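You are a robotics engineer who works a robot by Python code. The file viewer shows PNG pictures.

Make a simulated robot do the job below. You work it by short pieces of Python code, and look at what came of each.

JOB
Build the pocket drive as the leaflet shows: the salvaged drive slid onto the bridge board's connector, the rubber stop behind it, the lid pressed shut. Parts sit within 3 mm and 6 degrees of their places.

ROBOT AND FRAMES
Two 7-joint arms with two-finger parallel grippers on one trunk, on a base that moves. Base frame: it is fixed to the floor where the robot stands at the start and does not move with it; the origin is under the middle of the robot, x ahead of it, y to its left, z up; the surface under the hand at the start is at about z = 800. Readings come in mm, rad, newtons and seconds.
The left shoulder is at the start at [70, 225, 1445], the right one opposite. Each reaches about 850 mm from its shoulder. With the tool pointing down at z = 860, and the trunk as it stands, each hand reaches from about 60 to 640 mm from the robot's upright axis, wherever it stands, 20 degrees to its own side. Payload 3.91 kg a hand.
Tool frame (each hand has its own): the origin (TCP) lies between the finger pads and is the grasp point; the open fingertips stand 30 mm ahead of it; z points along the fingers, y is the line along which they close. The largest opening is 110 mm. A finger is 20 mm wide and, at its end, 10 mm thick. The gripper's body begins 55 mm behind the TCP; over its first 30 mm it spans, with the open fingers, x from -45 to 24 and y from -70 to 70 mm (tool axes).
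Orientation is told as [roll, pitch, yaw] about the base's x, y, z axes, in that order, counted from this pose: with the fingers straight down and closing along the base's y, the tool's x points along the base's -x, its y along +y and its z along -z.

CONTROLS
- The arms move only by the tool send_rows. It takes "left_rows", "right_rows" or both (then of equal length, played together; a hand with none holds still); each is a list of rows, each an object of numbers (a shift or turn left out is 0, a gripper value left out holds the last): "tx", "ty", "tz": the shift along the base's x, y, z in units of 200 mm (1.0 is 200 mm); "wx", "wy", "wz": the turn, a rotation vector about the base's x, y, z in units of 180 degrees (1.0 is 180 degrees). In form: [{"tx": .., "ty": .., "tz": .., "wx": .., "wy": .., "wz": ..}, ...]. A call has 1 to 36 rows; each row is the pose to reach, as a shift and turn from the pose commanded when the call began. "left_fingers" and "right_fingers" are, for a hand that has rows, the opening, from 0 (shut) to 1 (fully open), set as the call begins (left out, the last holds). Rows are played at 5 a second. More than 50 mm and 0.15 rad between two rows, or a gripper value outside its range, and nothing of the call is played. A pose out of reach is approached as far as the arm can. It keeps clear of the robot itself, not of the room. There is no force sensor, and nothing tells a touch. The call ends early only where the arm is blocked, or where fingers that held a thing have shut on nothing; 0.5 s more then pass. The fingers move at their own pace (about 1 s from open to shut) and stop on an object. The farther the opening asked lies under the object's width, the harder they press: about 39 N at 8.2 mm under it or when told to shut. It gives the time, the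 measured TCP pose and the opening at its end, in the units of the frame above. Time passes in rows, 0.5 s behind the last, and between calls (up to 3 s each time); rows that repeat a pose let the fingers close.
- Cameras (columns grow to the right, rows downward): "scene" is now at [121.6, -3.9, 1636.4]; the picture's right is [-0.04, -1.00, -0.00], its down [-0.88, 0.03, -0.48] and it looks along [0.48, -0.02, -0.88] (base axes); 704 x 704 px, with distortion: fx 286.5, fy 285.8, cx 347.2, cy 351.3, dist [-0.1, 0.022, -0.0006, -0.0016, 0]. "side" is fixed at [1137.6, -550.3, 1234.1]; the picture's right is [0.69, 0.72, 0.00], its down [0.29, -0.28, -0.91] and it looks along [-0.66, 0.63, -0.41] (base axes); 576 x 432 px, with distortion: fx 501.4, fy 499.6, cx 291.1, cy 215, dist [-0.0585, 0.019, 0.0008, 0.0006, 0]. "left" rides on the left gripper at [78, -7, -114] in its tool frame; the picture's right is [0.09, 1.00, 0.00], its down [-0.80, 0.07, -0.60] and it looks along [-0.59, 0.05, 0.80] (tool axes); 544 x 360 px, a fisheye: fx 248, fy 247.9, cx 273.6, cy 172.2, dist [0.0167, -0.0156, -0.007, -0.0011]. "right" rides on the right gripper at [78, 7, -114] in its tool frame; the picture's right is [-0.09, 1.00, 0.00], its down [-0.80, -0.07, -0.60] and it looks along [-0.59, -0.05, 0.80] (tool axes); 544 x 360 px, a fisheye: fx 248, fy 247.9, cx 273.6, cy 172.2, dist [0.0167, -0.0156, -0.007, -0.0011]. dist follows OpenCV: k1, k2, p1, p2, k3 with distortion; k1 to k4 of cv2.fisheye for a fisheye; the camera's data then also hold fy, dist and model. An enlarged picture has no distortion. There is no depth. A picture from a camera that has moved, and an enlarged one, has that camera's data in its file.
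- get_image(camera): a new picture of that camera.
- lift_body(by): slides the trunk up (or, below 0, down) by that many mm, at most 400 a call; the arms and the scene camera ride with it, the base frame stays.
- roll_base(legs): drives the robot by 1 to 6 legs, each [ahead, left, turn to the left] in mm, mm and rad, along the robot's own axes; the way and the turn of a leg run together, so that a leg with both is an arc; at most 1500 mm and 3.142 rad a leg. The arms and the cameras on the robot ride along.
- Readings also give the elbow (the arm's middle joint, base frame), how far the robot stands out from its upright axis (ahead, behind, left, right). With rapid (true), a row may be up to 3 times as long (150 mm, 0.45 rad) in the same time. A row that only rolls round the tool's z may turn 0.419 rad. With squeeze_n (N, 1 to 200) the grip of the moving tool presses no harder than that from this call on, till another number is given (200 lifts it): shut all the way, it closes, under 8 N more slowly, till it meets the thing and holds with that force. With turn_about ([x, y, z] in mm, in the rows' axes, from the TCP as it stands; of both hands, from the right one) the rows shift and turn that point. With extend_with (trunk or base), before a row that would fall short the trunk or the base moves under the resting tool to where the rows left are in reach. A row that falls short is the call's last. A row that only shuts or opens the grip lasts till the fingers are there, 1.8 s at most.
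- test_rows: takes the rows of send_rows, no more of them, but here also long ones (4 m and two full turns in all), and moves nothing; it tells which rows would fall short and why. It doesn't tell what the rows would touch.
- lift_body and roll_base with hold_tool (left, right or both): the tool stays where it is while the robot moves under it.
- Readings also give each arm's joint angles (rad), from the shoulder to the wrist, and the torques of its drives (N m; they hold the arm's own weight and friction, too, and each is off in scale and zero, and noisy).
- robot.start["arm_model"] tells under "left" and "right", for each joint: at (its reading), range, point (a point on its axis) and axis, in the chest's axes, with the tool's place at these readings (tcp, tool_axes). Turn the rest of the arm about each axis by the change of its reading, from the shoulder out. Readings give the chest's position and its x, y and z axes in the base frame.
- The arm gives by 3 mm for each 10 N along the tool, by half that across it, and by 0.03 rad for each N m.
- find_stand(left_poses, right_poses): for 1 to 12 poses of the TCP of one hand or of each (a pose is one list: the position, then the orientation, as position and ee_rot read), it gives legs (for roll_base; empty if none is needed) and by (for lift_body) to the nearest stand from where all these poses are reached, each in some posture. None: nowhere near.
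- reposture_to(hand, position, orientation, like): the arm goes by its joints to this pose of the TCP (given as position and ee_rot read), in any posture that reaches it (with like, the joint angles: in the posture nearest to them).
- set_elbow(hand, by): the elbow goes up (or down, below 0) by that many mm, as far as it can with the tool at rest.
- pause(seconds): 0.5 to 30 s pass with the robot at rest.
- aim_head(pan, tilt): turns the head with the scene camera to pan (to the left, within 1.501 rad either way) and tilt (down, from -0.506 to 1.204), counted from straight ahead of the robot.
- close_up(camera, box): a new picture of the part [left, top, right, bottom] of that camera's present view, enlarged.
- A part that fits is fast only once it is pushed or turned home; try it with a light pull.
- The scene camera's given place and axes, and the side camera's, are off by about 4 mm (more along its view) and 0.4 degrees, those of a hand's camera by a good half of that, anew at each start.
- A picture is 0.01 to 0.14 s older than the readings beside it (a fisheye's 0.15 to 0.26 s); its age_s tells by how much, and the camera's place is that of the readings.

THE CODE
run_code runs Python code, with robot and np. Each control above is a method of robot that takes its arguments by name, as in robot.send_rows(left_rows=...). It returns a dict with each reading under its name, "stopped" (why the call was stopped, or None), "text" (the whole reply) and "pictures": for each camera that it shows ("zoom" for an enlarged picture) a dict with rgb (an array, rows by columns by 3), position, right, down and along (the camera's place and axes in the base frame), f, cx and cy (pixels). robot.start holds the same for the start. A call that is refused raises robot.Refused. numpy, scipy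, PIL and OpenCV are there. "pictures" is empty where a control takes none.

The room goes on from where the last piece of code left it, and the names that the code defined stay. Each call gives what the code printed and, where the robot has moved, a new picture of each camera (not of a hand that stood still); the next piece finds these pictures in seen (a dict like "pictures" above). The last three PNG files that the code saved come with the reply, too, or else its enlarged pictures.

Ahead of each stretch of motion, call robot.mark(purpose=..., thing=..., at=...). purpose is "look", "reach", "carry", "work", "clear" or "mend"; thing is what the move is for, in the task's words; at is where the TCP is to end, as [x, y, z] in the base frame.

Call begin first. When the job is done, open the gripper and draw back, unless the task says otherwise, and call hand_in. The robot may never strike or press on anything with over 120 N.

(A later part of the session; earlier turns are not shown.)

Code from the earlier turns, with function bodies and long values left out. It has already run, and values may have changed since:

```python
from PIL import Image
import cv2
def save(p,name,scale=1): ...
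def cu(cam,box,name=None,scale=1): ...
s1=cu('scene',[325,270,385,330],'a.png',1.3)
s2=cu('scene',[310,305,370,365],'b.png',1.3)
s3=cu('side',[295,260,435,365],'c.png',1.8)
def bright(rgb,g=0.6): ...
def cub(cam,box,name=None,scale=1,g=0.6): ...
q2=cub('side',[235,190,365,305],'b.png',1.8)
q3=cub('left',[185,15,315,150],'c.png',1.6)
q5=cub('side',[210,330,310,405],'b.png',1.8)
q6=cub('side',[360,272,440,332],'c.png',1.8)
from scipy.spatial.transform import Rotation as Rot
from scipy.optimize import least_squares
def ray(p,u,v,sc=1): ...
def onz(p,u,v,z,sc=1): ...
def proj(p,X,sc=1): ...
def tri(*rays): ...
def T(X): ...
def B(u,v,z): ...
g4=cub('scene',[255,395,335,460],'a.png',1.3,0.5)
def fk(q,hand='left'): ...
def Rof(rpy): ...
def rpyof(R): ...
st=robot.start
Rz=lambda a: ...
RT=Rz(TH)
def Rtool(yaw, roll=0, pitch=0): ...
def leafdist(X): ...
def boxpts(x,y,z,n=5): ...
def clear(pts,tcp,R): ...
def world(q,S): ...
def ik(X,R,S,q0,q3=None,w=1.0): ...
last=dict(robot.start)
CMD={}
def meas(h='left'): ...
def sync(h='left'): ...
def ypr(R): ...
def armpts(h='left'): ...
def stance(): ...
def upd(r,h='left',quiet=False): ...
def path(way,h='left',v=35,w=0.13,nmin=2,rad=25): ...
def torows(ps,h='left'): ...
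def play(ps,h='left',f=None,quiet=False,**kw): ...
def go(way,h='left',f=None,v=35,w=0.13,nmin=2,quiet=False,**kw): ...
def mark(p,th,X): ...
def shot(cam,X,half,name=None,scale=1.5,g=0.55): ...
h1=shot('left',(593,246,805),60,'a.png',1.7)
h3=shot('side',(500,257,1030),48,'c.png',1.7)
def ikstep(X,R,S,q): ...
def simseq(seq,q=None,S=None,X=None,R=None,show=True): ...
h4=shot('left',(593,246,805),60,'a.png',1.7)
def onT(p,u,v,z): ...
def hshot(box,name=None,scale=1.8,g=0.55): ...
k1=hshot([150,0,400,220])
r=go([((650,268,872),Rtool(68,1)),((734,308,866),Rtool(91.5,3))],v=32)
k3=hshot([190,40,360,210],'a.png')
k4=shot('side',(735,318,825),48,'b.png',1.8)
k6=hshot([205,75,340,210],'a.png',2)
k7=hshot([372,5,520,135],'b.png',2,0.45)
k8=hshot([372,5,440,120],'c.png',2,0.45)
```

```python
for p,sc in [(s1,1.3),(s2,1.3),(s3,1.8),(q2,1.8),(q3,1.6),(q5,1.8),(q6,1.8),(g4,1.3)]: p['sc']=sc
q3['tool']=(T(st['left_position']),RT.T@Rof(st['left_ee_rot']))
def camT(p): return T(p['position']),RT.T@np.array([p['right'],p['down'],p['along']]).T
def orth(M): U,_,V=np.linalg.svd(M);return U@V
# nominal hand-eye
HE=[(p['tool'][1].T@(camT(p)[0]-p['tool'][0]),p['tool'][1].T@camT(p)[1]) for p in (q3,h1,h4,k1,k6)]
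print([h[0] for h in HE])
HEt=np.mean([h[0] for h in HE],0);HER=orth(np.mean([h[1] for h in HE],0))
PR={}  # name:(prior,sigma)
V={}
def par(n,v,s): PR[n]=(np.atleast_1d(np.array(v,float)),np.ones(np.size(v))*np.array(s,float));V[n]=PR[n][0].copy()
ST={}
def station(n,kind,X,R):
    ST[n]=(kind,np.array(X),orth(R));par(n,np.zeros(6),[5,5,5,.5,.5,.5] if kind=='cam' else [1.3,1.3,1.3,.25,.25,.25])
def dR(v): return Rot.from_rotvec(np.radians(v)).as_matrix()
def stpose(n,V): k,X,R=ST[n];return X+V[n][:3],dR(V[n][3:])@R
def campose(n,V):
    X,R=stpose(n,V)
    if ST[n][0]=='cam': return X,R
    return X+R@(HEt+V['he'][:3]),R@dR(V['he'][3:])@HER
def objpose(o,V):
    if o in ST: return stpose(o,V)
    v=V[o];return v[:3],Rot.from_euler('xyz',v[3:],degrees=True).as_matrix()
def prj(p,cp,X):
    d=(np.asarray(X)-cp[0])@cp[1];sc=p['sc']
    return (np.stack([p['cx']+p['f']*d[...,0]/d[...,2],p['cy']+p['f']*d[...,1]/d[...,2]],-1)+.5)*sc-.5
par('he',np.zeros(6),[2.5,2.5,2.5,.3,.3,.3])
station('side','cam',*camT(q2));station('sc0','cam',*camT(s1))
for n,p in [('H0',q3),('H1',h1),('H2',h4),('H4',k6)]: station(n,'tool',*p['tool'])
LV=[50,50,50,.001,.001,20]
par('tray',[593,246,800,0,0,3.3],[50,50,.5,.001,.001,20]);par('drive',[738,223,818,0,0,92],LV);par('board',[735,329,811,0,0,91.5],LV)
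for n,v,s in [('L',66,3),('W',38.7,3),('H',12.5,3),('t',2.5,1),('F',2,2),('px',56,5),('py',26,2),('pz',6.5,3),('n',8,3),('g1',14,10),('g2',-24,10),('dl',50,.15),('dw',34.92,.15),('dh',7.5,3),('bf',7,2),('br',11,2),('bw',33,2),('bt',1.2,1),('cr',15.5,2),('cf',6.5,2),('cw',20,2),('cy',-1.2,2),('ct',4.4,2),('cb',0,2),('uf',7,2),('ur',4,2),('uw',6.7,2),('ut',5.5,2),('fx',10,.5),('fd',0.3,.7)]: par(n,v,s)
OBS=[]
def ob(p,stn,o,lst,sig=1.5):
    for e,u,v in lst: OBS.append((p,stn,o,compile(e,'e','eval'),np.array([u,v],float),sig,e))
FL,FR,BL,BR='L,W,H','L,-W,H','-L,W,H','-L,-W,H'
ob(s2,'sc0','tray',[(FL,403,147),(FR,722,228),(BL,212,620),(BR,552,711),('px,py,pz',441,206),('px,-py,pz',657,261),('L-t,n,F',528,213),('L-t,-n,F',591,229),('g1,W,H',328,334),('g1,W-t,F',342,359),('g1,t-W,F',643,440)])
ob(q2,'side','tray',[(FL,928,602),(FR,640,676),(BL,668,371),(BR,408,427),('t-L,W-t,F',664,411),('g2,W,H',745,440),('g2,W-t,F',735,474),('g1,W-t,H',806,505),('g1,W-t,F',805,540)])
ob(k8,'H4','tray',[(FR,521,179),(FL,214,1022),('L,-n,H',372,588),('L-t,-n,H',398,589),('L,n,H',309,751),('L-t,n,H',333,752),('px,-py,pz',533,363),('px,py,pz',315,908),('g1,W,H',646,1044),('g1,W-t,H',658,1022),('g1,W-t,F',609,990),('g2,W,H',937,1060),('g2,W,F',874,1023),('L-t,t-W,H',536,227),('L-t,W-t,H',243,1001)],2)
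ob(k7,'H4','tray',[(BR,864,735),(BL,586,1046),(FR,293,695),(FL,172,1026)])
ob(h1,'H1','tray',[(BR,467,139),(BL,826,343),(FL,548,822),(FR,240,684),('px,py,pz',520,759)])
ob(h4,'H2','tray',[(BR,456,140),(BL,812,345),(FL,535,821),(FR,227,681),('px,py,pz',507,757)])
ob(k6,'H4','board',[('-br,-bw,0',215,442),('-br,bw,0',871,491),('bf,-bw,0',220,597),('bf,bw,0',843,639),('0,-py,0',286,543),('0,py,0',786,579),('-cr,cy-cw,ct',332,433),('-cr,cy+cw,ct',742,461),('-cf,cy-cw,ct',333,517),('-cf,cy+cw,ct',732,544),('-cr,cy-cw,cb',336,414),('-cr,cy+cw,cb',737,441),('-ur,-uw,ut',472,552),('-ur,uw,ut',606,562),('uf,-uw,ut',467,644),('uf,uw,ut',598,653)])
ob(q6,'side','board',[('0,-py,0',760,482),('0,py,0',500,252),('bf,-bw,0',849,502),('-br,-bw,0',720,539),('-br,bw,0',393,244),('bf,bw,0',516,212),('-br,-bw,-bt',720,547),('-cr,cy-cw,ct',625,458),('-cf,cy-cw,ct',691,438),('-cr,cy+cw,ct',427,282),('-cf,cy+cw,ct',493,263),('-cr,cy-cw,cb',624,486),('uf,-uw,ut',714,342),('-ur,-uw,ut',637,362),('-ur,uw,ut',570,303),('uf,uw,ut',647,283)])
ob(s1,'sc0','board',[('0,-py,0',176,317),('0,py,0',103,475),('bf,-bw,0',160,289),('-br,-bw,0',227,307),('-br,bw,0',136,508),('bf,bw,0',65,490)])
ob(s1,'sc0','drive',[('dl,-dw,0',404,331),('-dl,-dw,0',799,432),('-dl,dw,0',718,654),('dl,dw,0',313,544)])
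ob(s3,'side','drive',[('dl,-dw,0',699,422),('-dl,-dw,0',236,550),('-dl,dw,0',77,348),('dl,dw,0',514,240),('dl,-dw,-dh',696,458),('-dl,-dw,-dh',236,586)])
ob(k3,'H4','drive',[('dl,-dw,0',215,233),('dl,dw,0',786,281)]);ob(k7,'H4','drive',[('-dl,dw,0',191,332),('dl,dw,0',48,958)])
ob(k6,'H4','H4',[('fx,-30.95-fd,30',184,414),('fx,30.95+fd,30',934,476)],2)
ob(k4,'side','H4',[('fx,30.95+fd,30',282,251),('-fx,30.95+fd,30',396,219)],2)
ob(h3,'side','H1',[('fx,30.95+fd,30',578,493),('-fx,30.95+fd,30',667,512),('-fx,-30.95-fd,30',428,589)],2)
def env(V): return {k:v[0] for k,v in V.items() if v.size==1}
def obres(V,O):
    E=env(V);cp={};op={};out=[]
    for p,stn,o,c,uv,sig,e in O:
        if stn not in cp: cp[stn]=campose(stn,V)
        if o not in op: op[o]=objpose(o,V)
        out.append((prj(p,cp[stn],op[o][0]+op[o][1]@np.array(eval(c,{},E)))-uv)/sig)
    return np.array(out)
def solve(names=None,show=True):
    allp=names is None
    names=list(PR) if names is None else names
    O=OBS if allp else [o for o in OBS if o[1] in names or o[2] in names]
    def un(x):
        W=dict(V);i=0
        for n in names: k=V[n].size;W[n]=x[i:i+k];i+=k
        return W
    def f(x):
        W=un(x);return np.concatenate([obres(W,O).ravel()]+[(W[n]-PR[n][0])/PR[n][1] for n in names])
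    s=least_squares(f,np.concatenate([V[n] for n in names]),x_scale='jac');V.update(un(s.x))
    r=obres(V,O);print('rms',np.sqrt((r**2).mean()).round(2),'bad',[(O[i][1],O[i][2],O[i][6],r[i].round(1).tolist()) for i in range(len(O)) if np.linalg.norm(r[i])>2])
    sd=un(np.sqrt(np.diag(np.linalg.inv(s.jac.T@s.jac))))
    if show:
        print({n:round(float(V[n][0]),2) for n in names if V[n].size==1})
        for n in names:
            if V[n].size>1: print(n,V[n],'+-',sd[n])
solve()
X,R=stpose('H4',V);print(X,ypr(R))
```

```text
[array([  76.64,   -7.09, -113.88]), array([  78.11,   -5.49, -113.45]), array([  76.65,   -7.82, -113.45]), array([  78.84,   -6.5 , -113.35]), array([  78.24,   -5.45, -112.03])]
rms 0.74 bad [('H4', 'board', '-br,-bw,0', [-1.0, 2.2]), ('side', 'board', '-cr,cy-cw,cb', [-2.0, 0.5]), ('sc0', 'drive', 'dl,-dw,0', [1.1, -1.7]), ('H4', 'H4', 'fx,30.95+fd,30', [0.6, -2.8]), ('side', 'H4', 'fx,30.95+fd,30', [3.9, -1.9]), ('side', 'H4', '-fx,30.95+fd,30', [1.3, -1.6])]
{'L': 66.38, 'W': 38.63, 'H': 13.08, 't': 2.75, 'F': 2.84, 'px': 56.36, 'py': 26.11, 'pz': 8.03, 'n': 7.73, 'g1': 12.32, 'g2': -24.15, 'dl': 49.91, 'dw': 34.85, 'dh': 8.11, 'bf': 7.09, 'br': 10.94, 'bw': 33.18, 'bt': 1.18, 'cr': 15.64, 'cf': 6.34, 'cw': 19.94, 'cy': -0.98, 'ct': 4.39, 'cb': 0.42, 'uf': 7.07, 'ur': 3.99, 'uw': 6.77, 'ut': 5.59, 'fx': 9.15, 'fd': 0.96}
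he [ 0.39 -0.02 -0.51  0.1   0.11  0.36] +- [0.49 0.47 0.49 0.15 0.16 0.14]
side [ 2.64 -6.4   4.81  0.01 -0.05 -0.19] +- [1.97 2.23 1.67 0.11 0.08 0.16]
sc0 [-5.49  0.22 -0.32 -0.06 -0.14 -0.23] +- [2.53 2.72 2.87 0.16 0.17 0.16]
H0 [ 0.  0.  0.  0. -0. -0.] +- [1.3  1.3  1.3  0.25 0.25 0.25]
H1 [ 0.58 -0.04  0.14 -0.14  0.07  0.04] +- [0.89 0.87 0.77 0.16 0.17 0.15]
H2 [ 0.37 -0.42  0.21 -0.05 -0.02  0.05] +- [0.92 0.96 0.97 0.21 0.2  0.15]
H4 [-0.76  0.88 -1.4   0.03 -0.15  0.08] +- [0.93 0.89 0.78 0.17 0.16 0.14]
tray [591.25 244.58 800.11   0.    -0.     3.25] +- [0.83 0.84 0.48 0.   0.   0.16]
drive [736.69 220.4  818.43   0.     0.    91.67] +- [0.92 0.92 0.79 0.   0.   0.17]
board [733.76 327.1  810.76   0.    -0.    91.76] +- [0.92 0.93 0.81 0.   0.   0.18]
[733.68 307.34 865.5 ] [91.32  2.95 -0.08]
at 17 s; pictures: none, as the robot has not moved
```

```python
BOX={'tray':['-L,L,-W,W,0,F','-L,t-L,-W,W,F,H','L-t,L,n,W,F,H','L-t,L,-W,-n,F,H','g1,L-t,W-t,W,F,H','g1,L-t,-W,t-W,F,H','t-L,g2,W-t,W,F,H','t-L,g2,-W,t-W,F,H'],
 'board':['-br,bf,-bw,bw,-bt,0','-cr,-cf,cy-cw,cy+cw,cb,ct','-ur,uf,-uw,uw,0,ut'],
 'drive':['-dl,dl,-dw,dw,-dh,0']}
def boxes(o,V):
    E=env(V);return [np.array(eval(b,{},E),float).reshape(3,2) for b in BOX[o.split('_')[0]]]
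def fboxes(w):
    o=[]
    for s in (1,-1): o+=[np.array([[-10.5,10.5],sorted([s*(w/2),s*(w/2+11)]),[0,30]]),np.array([[-11.5,11.5],sorted([s*(w/2),s*(w/2+17)]),[-55,1]])]
    return o+[np.array([[-26,26],[-72,72],[-102,-54.]])]
def bedges(b):
    out=[]
    for ax in range(3):
        o=[a for a in range(3) if a!=ax]
        for i in (0,1):
            for j in (0,1):
                p=np.zeros(3);p[o[0]]=b[o[0],i];p[o[1]]=b[o[1],j];q=p.copy();p[ax]=b[ax,0];q[ax]=b[ax,1];out.append((p,q))
    return out
def hidden(C,X,pose,b,eps=0.15):
    c=(C-pose[0])@pose[1];d=(X-pose[0])@pose[1]-c
    with np.errstate(all='ignore'):
        t1=(b[:,0]+eps-c)/d;t2=(b[:,1]-eps-c)/d
    a=np.minimum(t1,t2).max(1);e=np.maximum(t1,t2).min(1)
    return (a<e)&(a<1)&(e>0)
def samples(p,stn,o,objs,tool,step=1.5):
    cp=campose(stn,V);po=objpose(o,V);Ls=[];Ds=[]
    for b in boxes(o,V):
        for a,e in bedges(b):
            l=np.linalg.norm(e-a)
            if l<2: continue
            t=np.arange(1,l-.9,step)/l;Ls.append(a+np.outer(t,e-a));Ds.append(np.tile((e-a)/l,(len(t),1)))
    Ls=np.vstack(Ls);Ds=np.vstack(Ds);X=Ls@po[1].T+po[0];ok=np.ones(len(X),bool)
    for o2 in objs:
        for b in boxes(o2,V): ok&=~hidden(cp[0],X,objpose(o2,V),b,0.15 if o2==o else -0.3)
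    if tool:
        for b in fboxes(p['w']): ok&=~hidden(cp[0],X,stpose(tool,V),b,-0.3)
    uv=prj(p,cp,X);H,W=np.array(p['rgb'].shape[:2])*p['sc']
    ok&=(uv[:,0]>8)&(uv[:,0]<W-8)&(uv[:,1]>8)&(uv[:,1]<H-8)
    return Ls[ok],Ds[ok]
def big(p,g=.55):
    if 'big' not in p: p['big']=cv2.resize(bright(p['rgb'],g),None,fx=p['sc'],fy=p['sc'],interpolation=cv2.INTER_CUBIC)
    return p['big']
def overlay(p,stn,objs,tool,name,extra=[]):
    im=big(p).copy();cp=campose(stn,V)
    for o,col in zip(objs,[(255,255,0),(255,0,0),(0,255,255),(255,0,255),(0,255,0)]):
        Ls,_=samples(p,stn,o,objs,tool);po=objpose(o,V)
        for uv in prj(p,cp,Ls@po[1].T+po[0]): cv2.circle(im,tuple(int(a*16) for a in uv),16,col,-1,cv2.LINE_AA,4)
    ex=list(extra)
    if tool:
        X,R=stpose(tool,V);ex+=[X+R@np.array([x,s*(p['w']/2+y),30]) for x in (-10,10) for s in (-1,1) for y in (0,10)]
    for X in ex: cv2.drawMarker(im,tuple(int(round(a)) for a in prj(p,cp,X)),(255,255,255),cv2.MARKER_CROSS,9,1)
    Image.fromarray(im).save(name)
from scipy.ndimage import map_coordinates,gaussian_filter
def efit(views,names,objs,tool,fitobjs=None,rads=(12,7,4,3),show=True):
    """views: [(pic,station)]"""
    def un(x):
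        W=dict(V);i=0
        for n in names: k=V[n].size;W[n]=x[i:i+k];i+=k
        return W
    for rad in rads:
        M=[]
        for p,stn in views:
            if 'sm' not in p: p['sm']=gaussian_filter(big(p).astype(float),(1.1,1.1,0))
            cp=campose(stn,V)
            for o in (fitobjs or objs):
                Ls,Ds=samples(p,stn,o,objs,tool,1.0);po=objpose(o,V)
                if len(Ls)==0: continue
                uv=prj(p,cp,Ls@po[1].T+po[0]);tg=prj(p,cp,(Ls+Ds*.5)@po[1].T+po[0])-uv;tg/=np.linalg.norm(tg,axis=1)[:,None];nr=tg[:,::-1]*[1,-1]
                s=np.arange(-rad-1,rad+1.01,.25);pr=0
                for k in (-2,0,2):
                    Q=uv[:,None]+nr[:,None]*s[None,:,None]+k*tg[:,None]
                    pr=pr+np.stack([map_coordinates(p['sm'][...,c],[Q[...,1],Q[...,0]],order=1,mode='nearest') for c in range(3)],-1)/3
                g=np.linalg.norm(pr[:,8:]-pr[:,:-8],axis=2);ss=s[4:-4];j=(g*np.exp(-.5*(ss/rad)**2)).argmax(1);gm=g[np.arange(len(j)),j]
                ok=(gm>5)&(j>0)&(j<len(ss)-1)
                M.append((p,stn,o,Ls[ok],(uv+nr*ss[j][:,None])[ok],nr[ok],np.minimum(1,gm[ok]/20)))
        O=[o for o in OBS if o[1] in names or o[2] in names]
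        def f(x,raw=False):
            W=un(x);out=[]
            for p,stn,o,Ls,tg,nr,wt in M:
                po=objpose(o,W);d=((prj(p,campose(stn,W),Ls@po[1].T+po[0])-tg)*nr).sum(1)
                out.append(d if raw else wt*np.sign(d)*np.sqrt(np.log1p((d/1.5)**2))*1.5/3)
            if raw: return out
            return np.concatenate(out+([obres(W,O).ravel()] if O else [])+[(W[n]-PR[n][0])/PR[n][1] for n in names])
        sol=least_squares(f,np.concatenate([V[n] for n in names]),x_scale='jac',max_nfev=25);V.update(un(sol.x))
    print([(m[1],m[2],len(d),round(float(np.median(np.abs(d))),2)) for m,d in zip(M,f(sol.x,True)) if len(d)])
    if show:
        for n in names: print(n,V[n])
def pp(n): X,R=objpose(n,V);print(n,X,ypr(R) if n in ST else Rot.from_matrix(R).as_euler('xyz',degrees=True))
def cmd_for(X,R,stn):
    """command that brings the true tool pose (known at station stn = now) to X,R"""
    Xa,Ra=stpose(stn,V);Xc,Rc=CMD['left'];return Xc+(X-Xa),R@Ra.T@Rc
efit([(k6,'H4'),(k8,'H4'),(k7,'H4'),(k3,'H4')],['H4'],['tray','board','drive'],'H4');pp('H4')
overlay(k4,'side',['tray','board','drive'],'H4','a.png');overlay(k6,'H4',['tray','board','drive'],'H4','b.png');overlay(k8,'H4',['tray','board','drive'],'H4','c.png')
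```

```text
[('H4', 'board', 316, 0.71), ('H4', 'drive', 48, 0.78), ('H4', 'tray', 746, 0.77), ('H4', 'drive', 21, 0.5), ('H4', 'tray', 1259, 0.75), ('H4', 'drive', 137, 0.25), ('H4', 'board', 313, 0.48), ('H4', 'drive', 118, 0.47)]
H4 [-0.83  0.85 -1.3  -0.   -0.15  0.06]
H4 [733.6 307.3 865.6] [91.31  2.92 -0.08]
at 17 s; pictures: a.png, b.png, c.png
```

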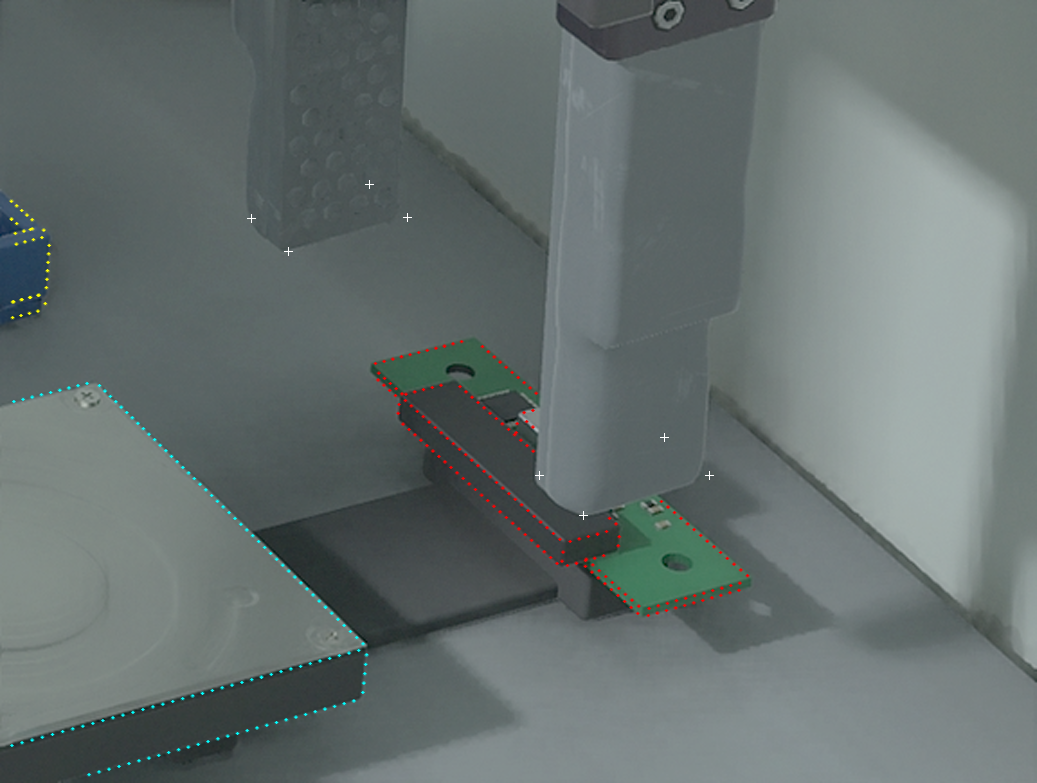

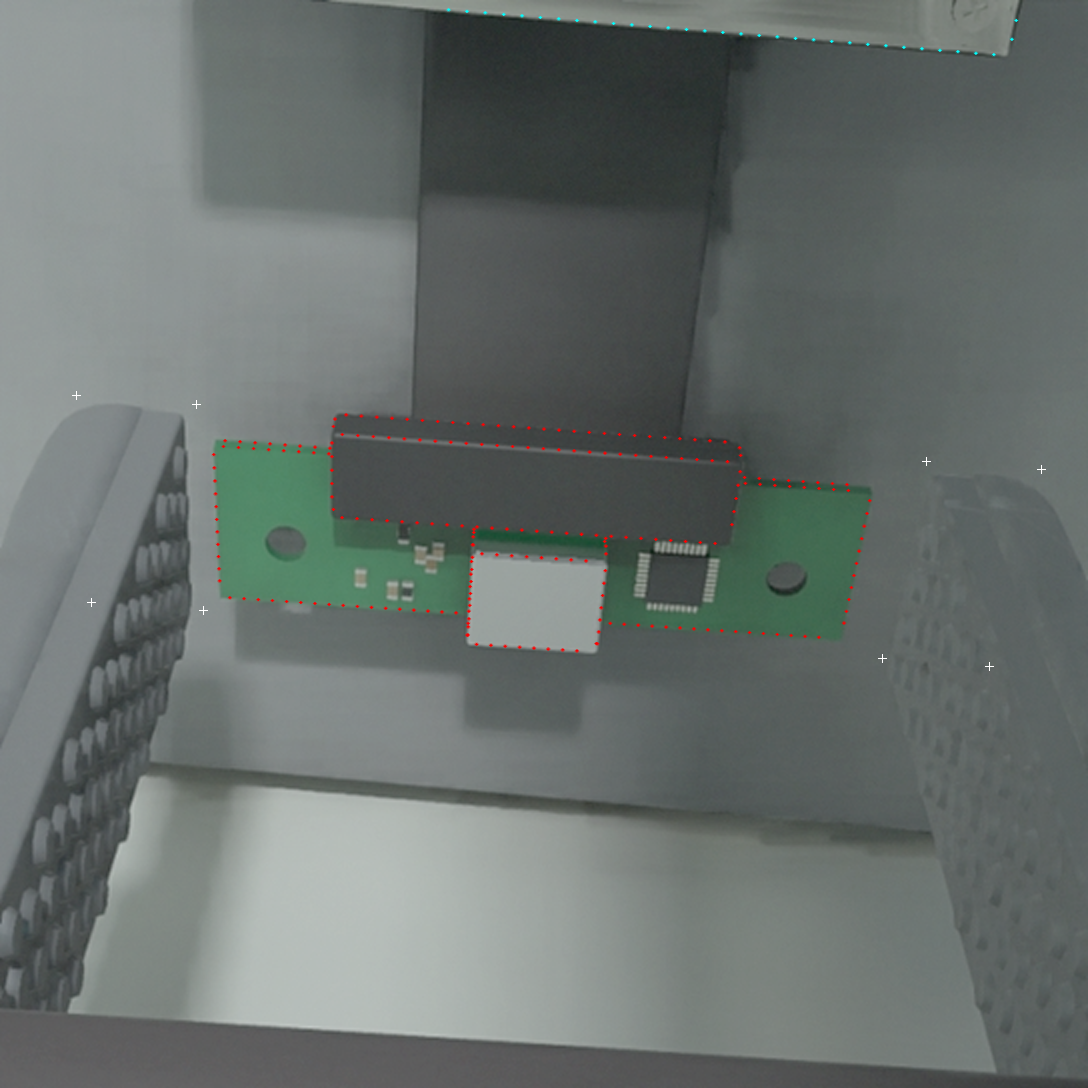

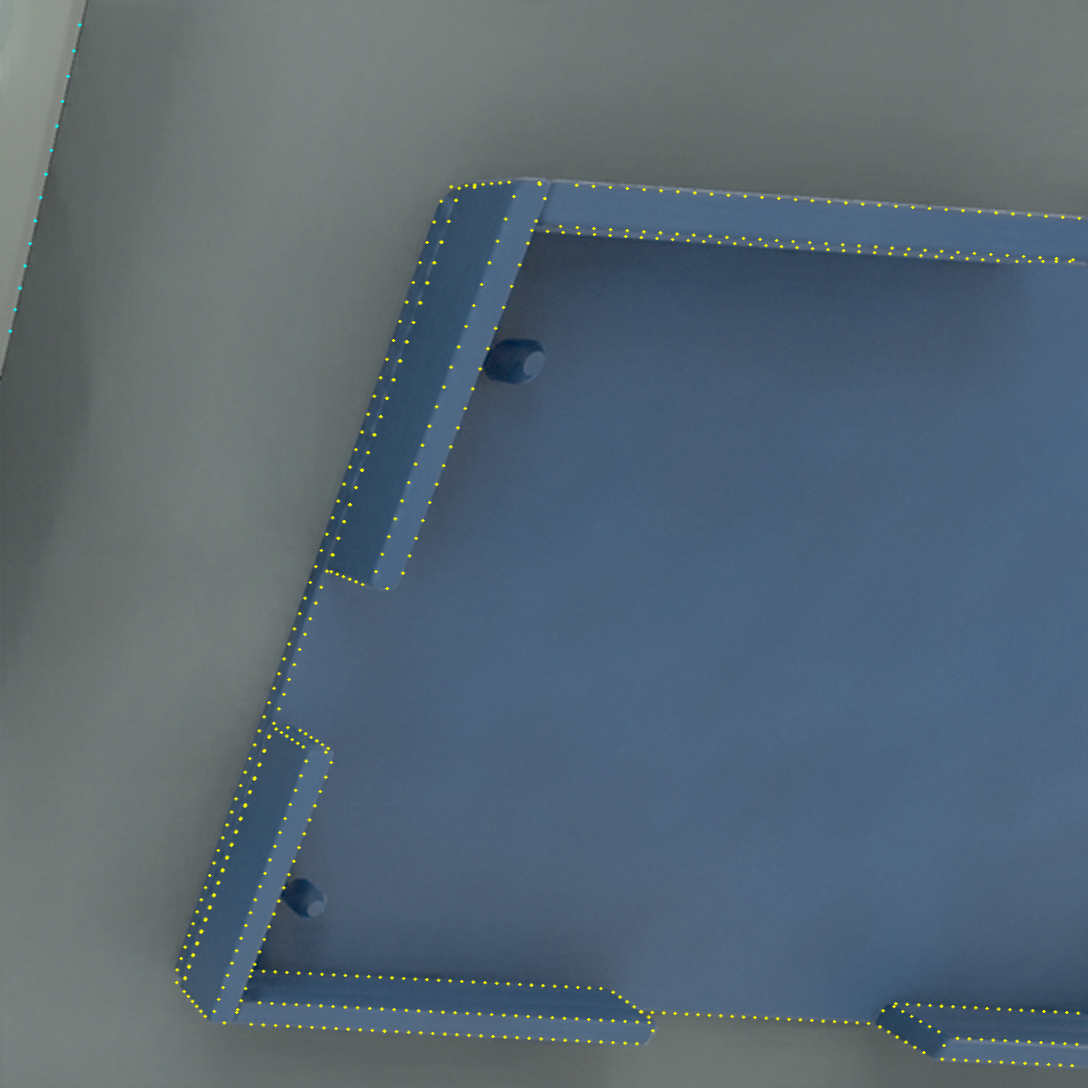

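```python
for p in (s1,s2,s3,q2,q5,q6,g4): p['w']=62
dims=['L','W','H','t','F','n','g1','g2','px','py','pz','dl','dw','dh','bf','br','bw','bt','cr','cf','cw','cy','ct','cb','uf','ur','uw','ut']
efit([(k6,'H4'),(k8,'H4'),(k7,'H4'),(k3,'H4'),(s1,'sc0'),(s2,'sc0'),(s3,'side'),(q2,'side'),(q6,'side')],['H4','H1','H2','he','side','sc0','tray','board','drive','fx','fd']+dims,['tray','board','drive'],None,rads=(4,3),show=False)
print({n:round(float(V[n][0]),2) for n in dims})
for n in ['H4','tray','board','drive']: pp(n)
Xb,Rb=objpose('board',V);yb=V['board'][5]
Rg=Rtool(yb,2);tip=Xb+Rb@np.array([-14,V['cy'][0],0.9]);Xg=tip-30*Rg[:,2]
c=cmd_for(Xg,Rg,'H4');print(Xg,c[0],ypr(c[1]))
mark('reach','bridge board',Xg)
r=go([(c[0]+[0,0,8],c[1],8),(c[0],c[1],4)],f=50)
def newst(n,pred=None):
    station(n,'tool',*meas())
    if pred is not None: V[n]=np.concatenate([pred[0]-ST[n][1],np.degrees(Rot.from_matrix(pred[1]@ST[n][2].T).as_rotvec())])*.5
newst('H5',(Xg,Rg))
a1=hshot([195,55,350,210]);a2=hshot([385,5,460,125],g=.45);a3=shot('side',(735,318,820),48,None,1.8)
efit([(a1,'H5'),(a2,'H5')],['H5'],['tray','board','drive'],'H5',rads=(20,12,7,4,3));pp('H5');print(Xg)
overlay(a1,'H5',['tray','board','drive'],'H5','a.png');overlay(a3,'side',['tray','board','drive'],'H5','b.png')
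```

```text
[('H4', 'board', 313, 0.66), ('H4', 'drive', 49, 0.55), ('H4', 'tray', 733, 0.53), ('H4', 'drive', 21, 0.13), ('H4', 'tray', 1244, 0.64), ('H4', 'drive', 137, 0.22), ('H4', 'board', 321, 0.59), ('H4', 'drive', 118, 0.56), ('sc0', 'tray', 589, 0.42), ('sc0', 'board', 320, 0.4), ('sc0', 'drive', 400, 0.4), ('sc0', 'tray', 1372, 0.47), ('sc0', 'drive', 162, 0.24), ('side', 'tray', 806, 0.48), ('side', 'board', 324, 0.61), ('side', 'drive', 485, 0.43), ('side', 'tray', 1409, 0.57), ('side', 'drive', 107, 0.26), ('side', 'board', 339, 0.73), ('side', 'drive', 165, 0.43)]
{'L': 66.14, 'W': 38.53, 'H': 13.56, 't': 2.77, 'F': 3.31, 'n': 7.71, 'g1': 12.21, 'g2': -24.26, 'px': 56.12, 'py': 26.06, 'pz': 8.52, 'dl': 49.88, 'dw': 34.83, 'dh': 8.33, 'bf': 7.03, 'br': 10.96, 'bw': 33.14, 'bt': 1.34, 'cr': 15.54, 'cf': 6.25, 'cw': 19.94, 'cy': -0.94, 'ct': 4.17, 'cb': 0.2, 'uf': 7.08, 'ur': 3.97, 'uw': 6.77, 'ut': 5.47}
H4 [732.93 307.51 865.77] [91.3   2.94 -0.17]
tray [590.96 245.03 800.14] [-0.    0.    3.15]
board [733.12 327.26 811.17] [ 0.   -0.   91.63]
drive [736.   220.78 818.57] [-0.    0.   91.66]
[734.45 312.25 842.05] [735.52 312.73 842.28] [91.83  2.06  0.17]
t 19.2 stopped None TCP [734.57 311.28 842.7 ] yaw,roll,pitch [91.93  2.06  0.18] w 49.4 err [-0.95 -1.45  0.42]
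 q [ 0.77  0.31  0.29  0.67  0.28 -1.48  1.26] tq [17.1   6.11 -0.03  8.85  0.11 -0.07 -0.12] elbow [ 375.58  261.45 1084.9 ] stance [   6.08   53.84  -20.54 1274.7 ]
 clr {'up': (53, 105), 'el': (43, 95), 'fo': (44, 115), 'w': (14, 131), 'n': (22, 167), 'h': (14, 137)}
[('H5', 'board', 83, 1.09), ('H5', 'drive', 32, 0.56), ('H5', 'tray', 391, 0.45), ('H5', 'drive', 20, 0.76)]
H5 [-0.07  0.91 -1.11 -0.    0.05  0.04]
H5 [734.5  312.19 841.59] [91.98  2.05  0.23]
[734.45 312.25 842.05]
at 19 s; pictures: scene, left, side, a.png, b.png
```

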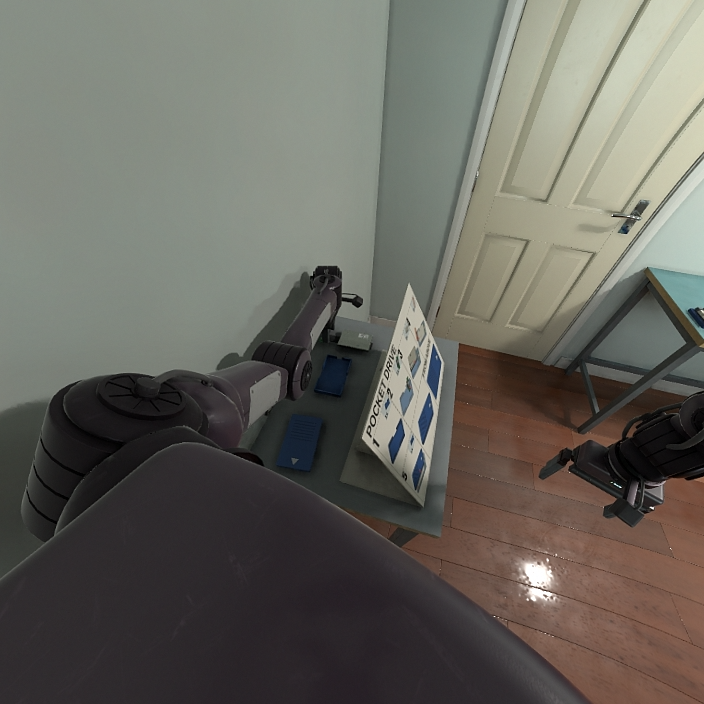

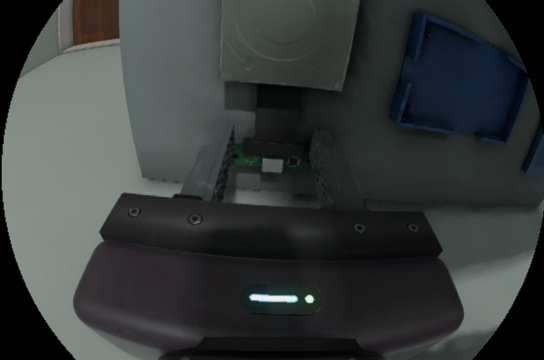

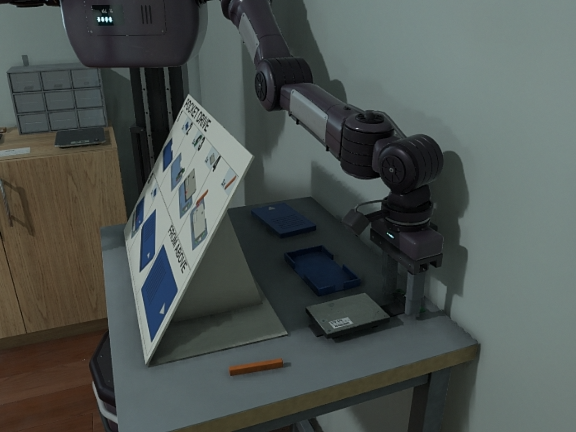

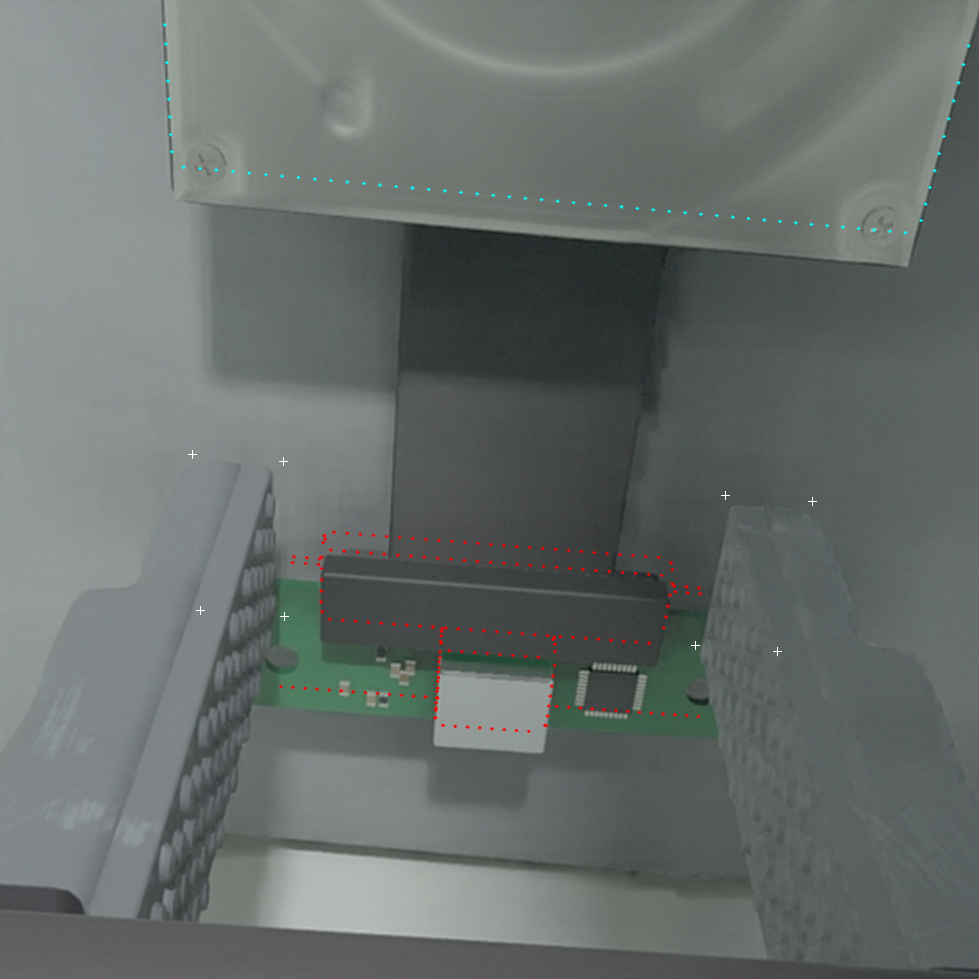

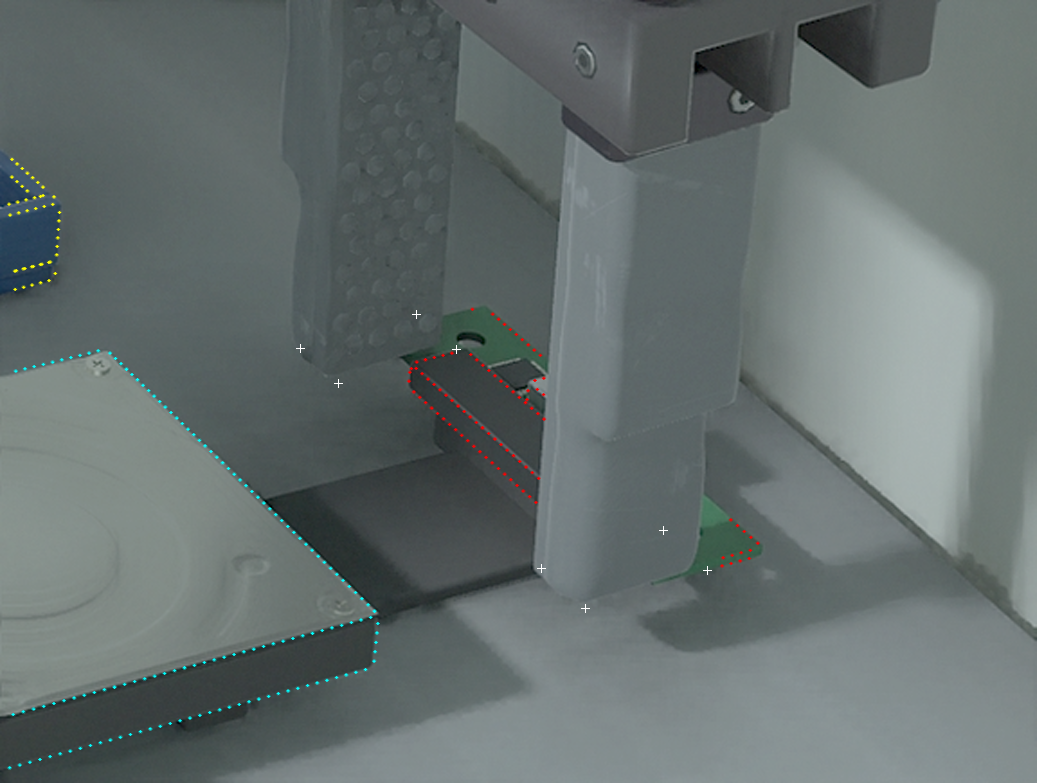

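```python
r=robot.get_image(camera='left');print(r.keys(),r['text'])
a1=hshot([195,55,350,210]);a2=hshot([385,5,460,125],g=.45);a3=shot('side',(735,318,820),48,None,1.8)
print(a1['age_s'],T(a1['position']))
efit([(a1,'H5'),(a2,'H5')],['H5'],['tray','board','drive'],'H5',rads=(40,30,20,12,7,4,3));pp('H5');print(Xg)
overlay(a1,'H5',['tray','board','drive'],'H5','a.png');overlay(a3,'side',['tray','board','drive'],'H5','b.png');overlay(a2,'H5',['tray','board','drive'],'H5','c.png')
```

```text
dict_keys(['stopped', 'text', 'taken', 'pictures']) taken
0.243 [743.55 229.7  953.2 ]
[('H5', 'board', 214, 0.79), ('H5', 'drive', 61, 1.22), ('H5', 'tray', 357, 1.11), ('H5', 'drive', 11, 1.3)]
H5 [-0.08 -1.07 -3.12  0.64  0.56 -0.73]
H5 [734.49 310.21 839.58] [91.21  2.71  0.71]
[734.45 312.25 842.05]
at 19 s; pictures: a.png, b.png, c.png
```

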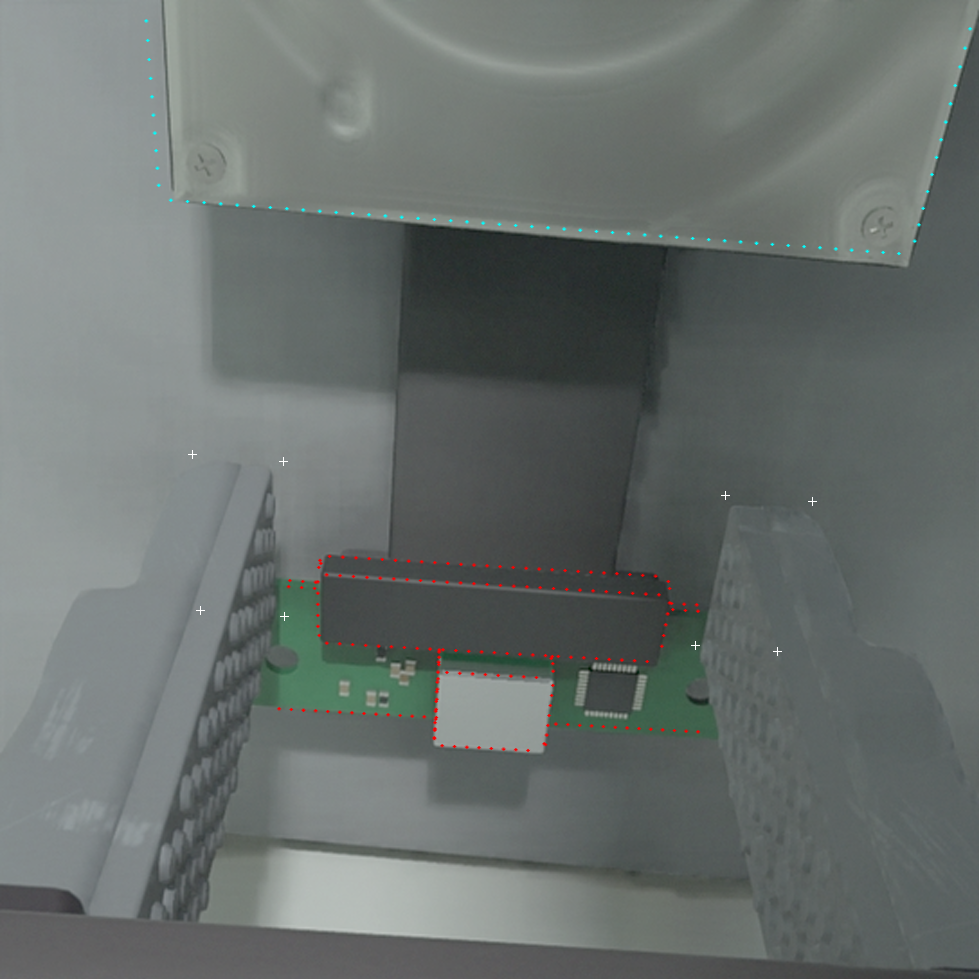

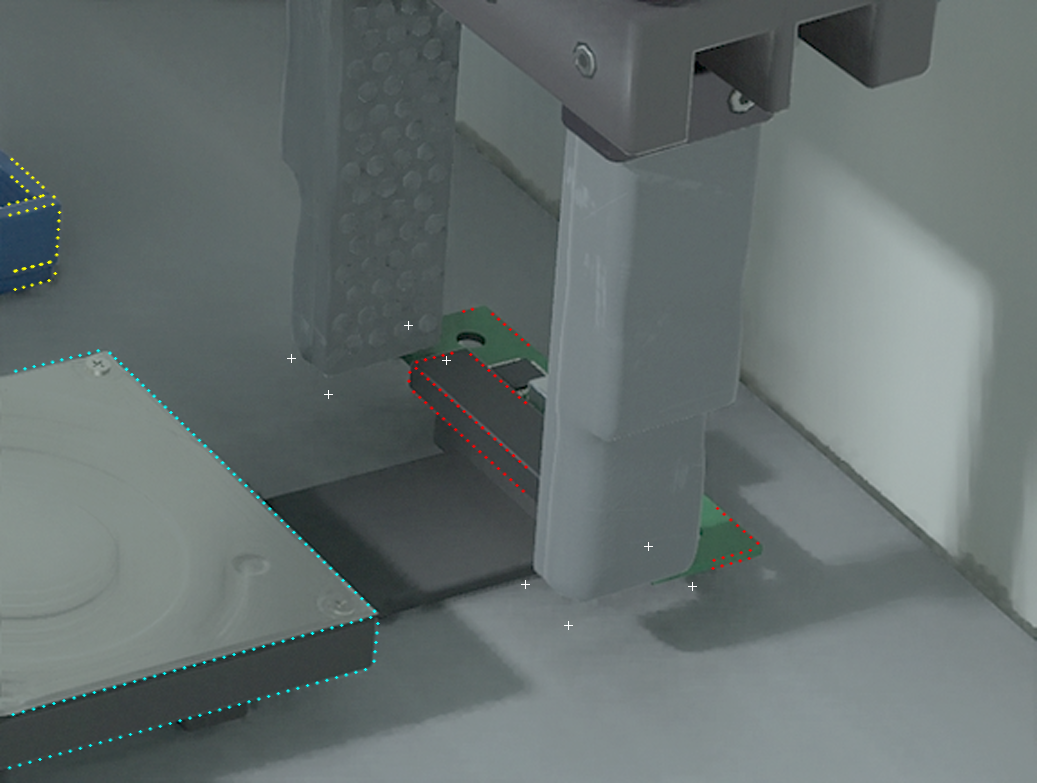

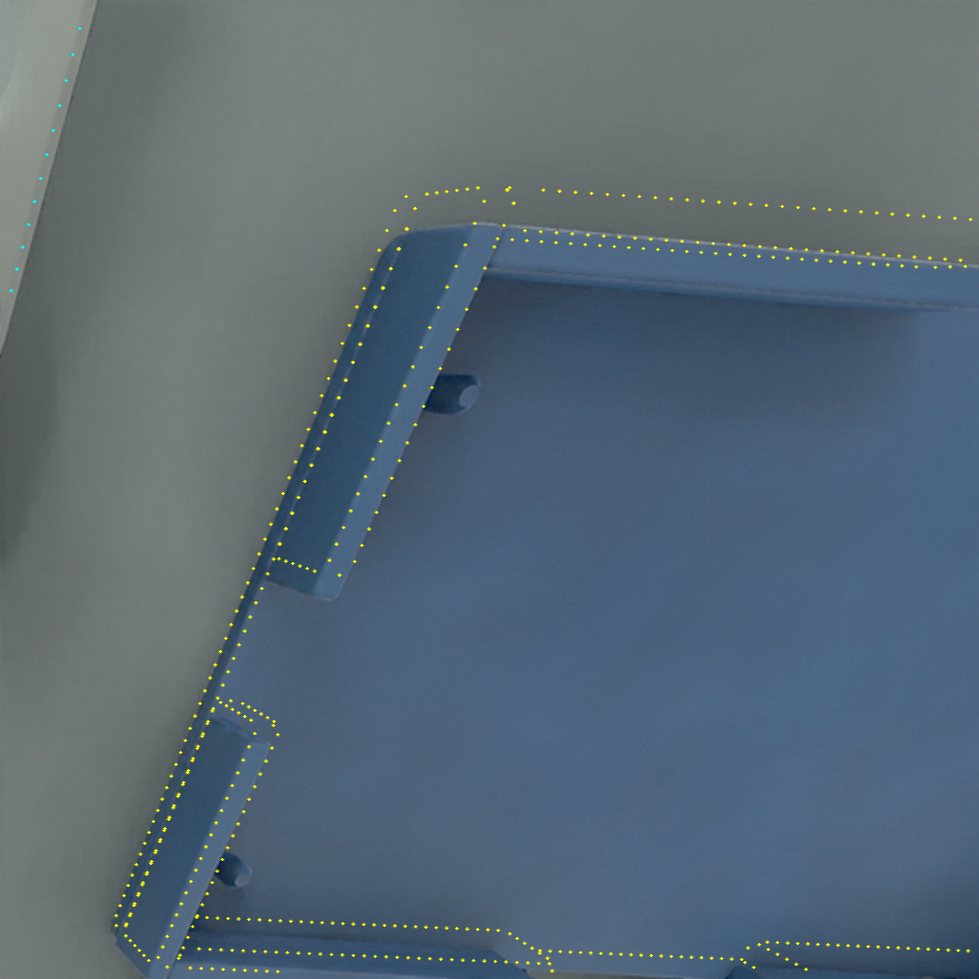

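```python
def coarse(views,name,objs,tool,fitobjs=None,R=(5,5,3),step=.5):
    G=np.array(np.meshgrid(*[np.arange(-r,r+.01,step) for r in R])).reshape(3,-1).T;sc=np.zeros(len(G))
    for p,stn in views:
        sm=gaussian_filter(big(p).astype(float),(2.5,2.5,0));gy,gx=np.gradient(sm,axis=(0,1));cp=campose(stn,V)
        for o in (fitobjs or objs):
            if name not in (o,stn): continue
            Ls,Ds=samples(p,stn,o,objs,tool,3.0);po=objpose(o,V)
            if len(Ls)==0: continue
            X=Ls@po[1].T+po[0];uv=prj(p,cp,X);tg=prj(p,cp,X+.5*Ds@po[1].T)-uv;tg/=np.linalg.norm(tg,axis=1)[:,None];nr=tg[:,::-1]*[1,-1]
            Q=np.rint(prj(p,cp,X[None]+(1 if name==o else -1)*G[:,None])).astype(int)
            iu=np.clip(Q[...,0],0,sm.shape[1]-1);iv=np.clip(Q[...,1],0,sm.shape[0]-1)
            g=np.linalg.norm(gx[iv,iu]*nr[None,:,0,None]+gy[iv,iu]*nr[None,:,1,None],axis=2)
            sc+=np.sqrt(np.minimum(g,8)).sum(1)
    j=sc.argmax();V[name]=V[name]+np.concatenate([G[j],[0,0,0]]);print('coarse',G[j])
V['H5']=np.zeros(6);A3=['tray','board','drive']
coarse([(a1,'H5'),(a2,'H5')],'H5',A3,'H5');efit([(a1,'H5'),(a2,'H5')],['H5'],A3,'H5',rads=(9,6,4,3));pp('H5');print(Xg)
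overlay(a1,'H5',A3,'H5','a.png');overlay(a3,'side',A3,'H5','b.png')
a4=shot('scene',(735,340,1000),45,'c.png',1.3)
```

```text
coarse [ 0. -2. -1.]
[('H5', 'board', 244, 0.73), ('H5', 'drive', 102, 0.7), ('H5', 'tray', 605, 0.48), ('H5', 'drive', 20, 0.73)]
H5 [-0.   -2.16 -1.18 -0.   -0.    0.02]
H5 [734.57 309.12 841.52] [91.95  2.06  0.18]
[734.45 312.25 842.05]
at 19 s; pictures: a.png, b.png, c.png
```

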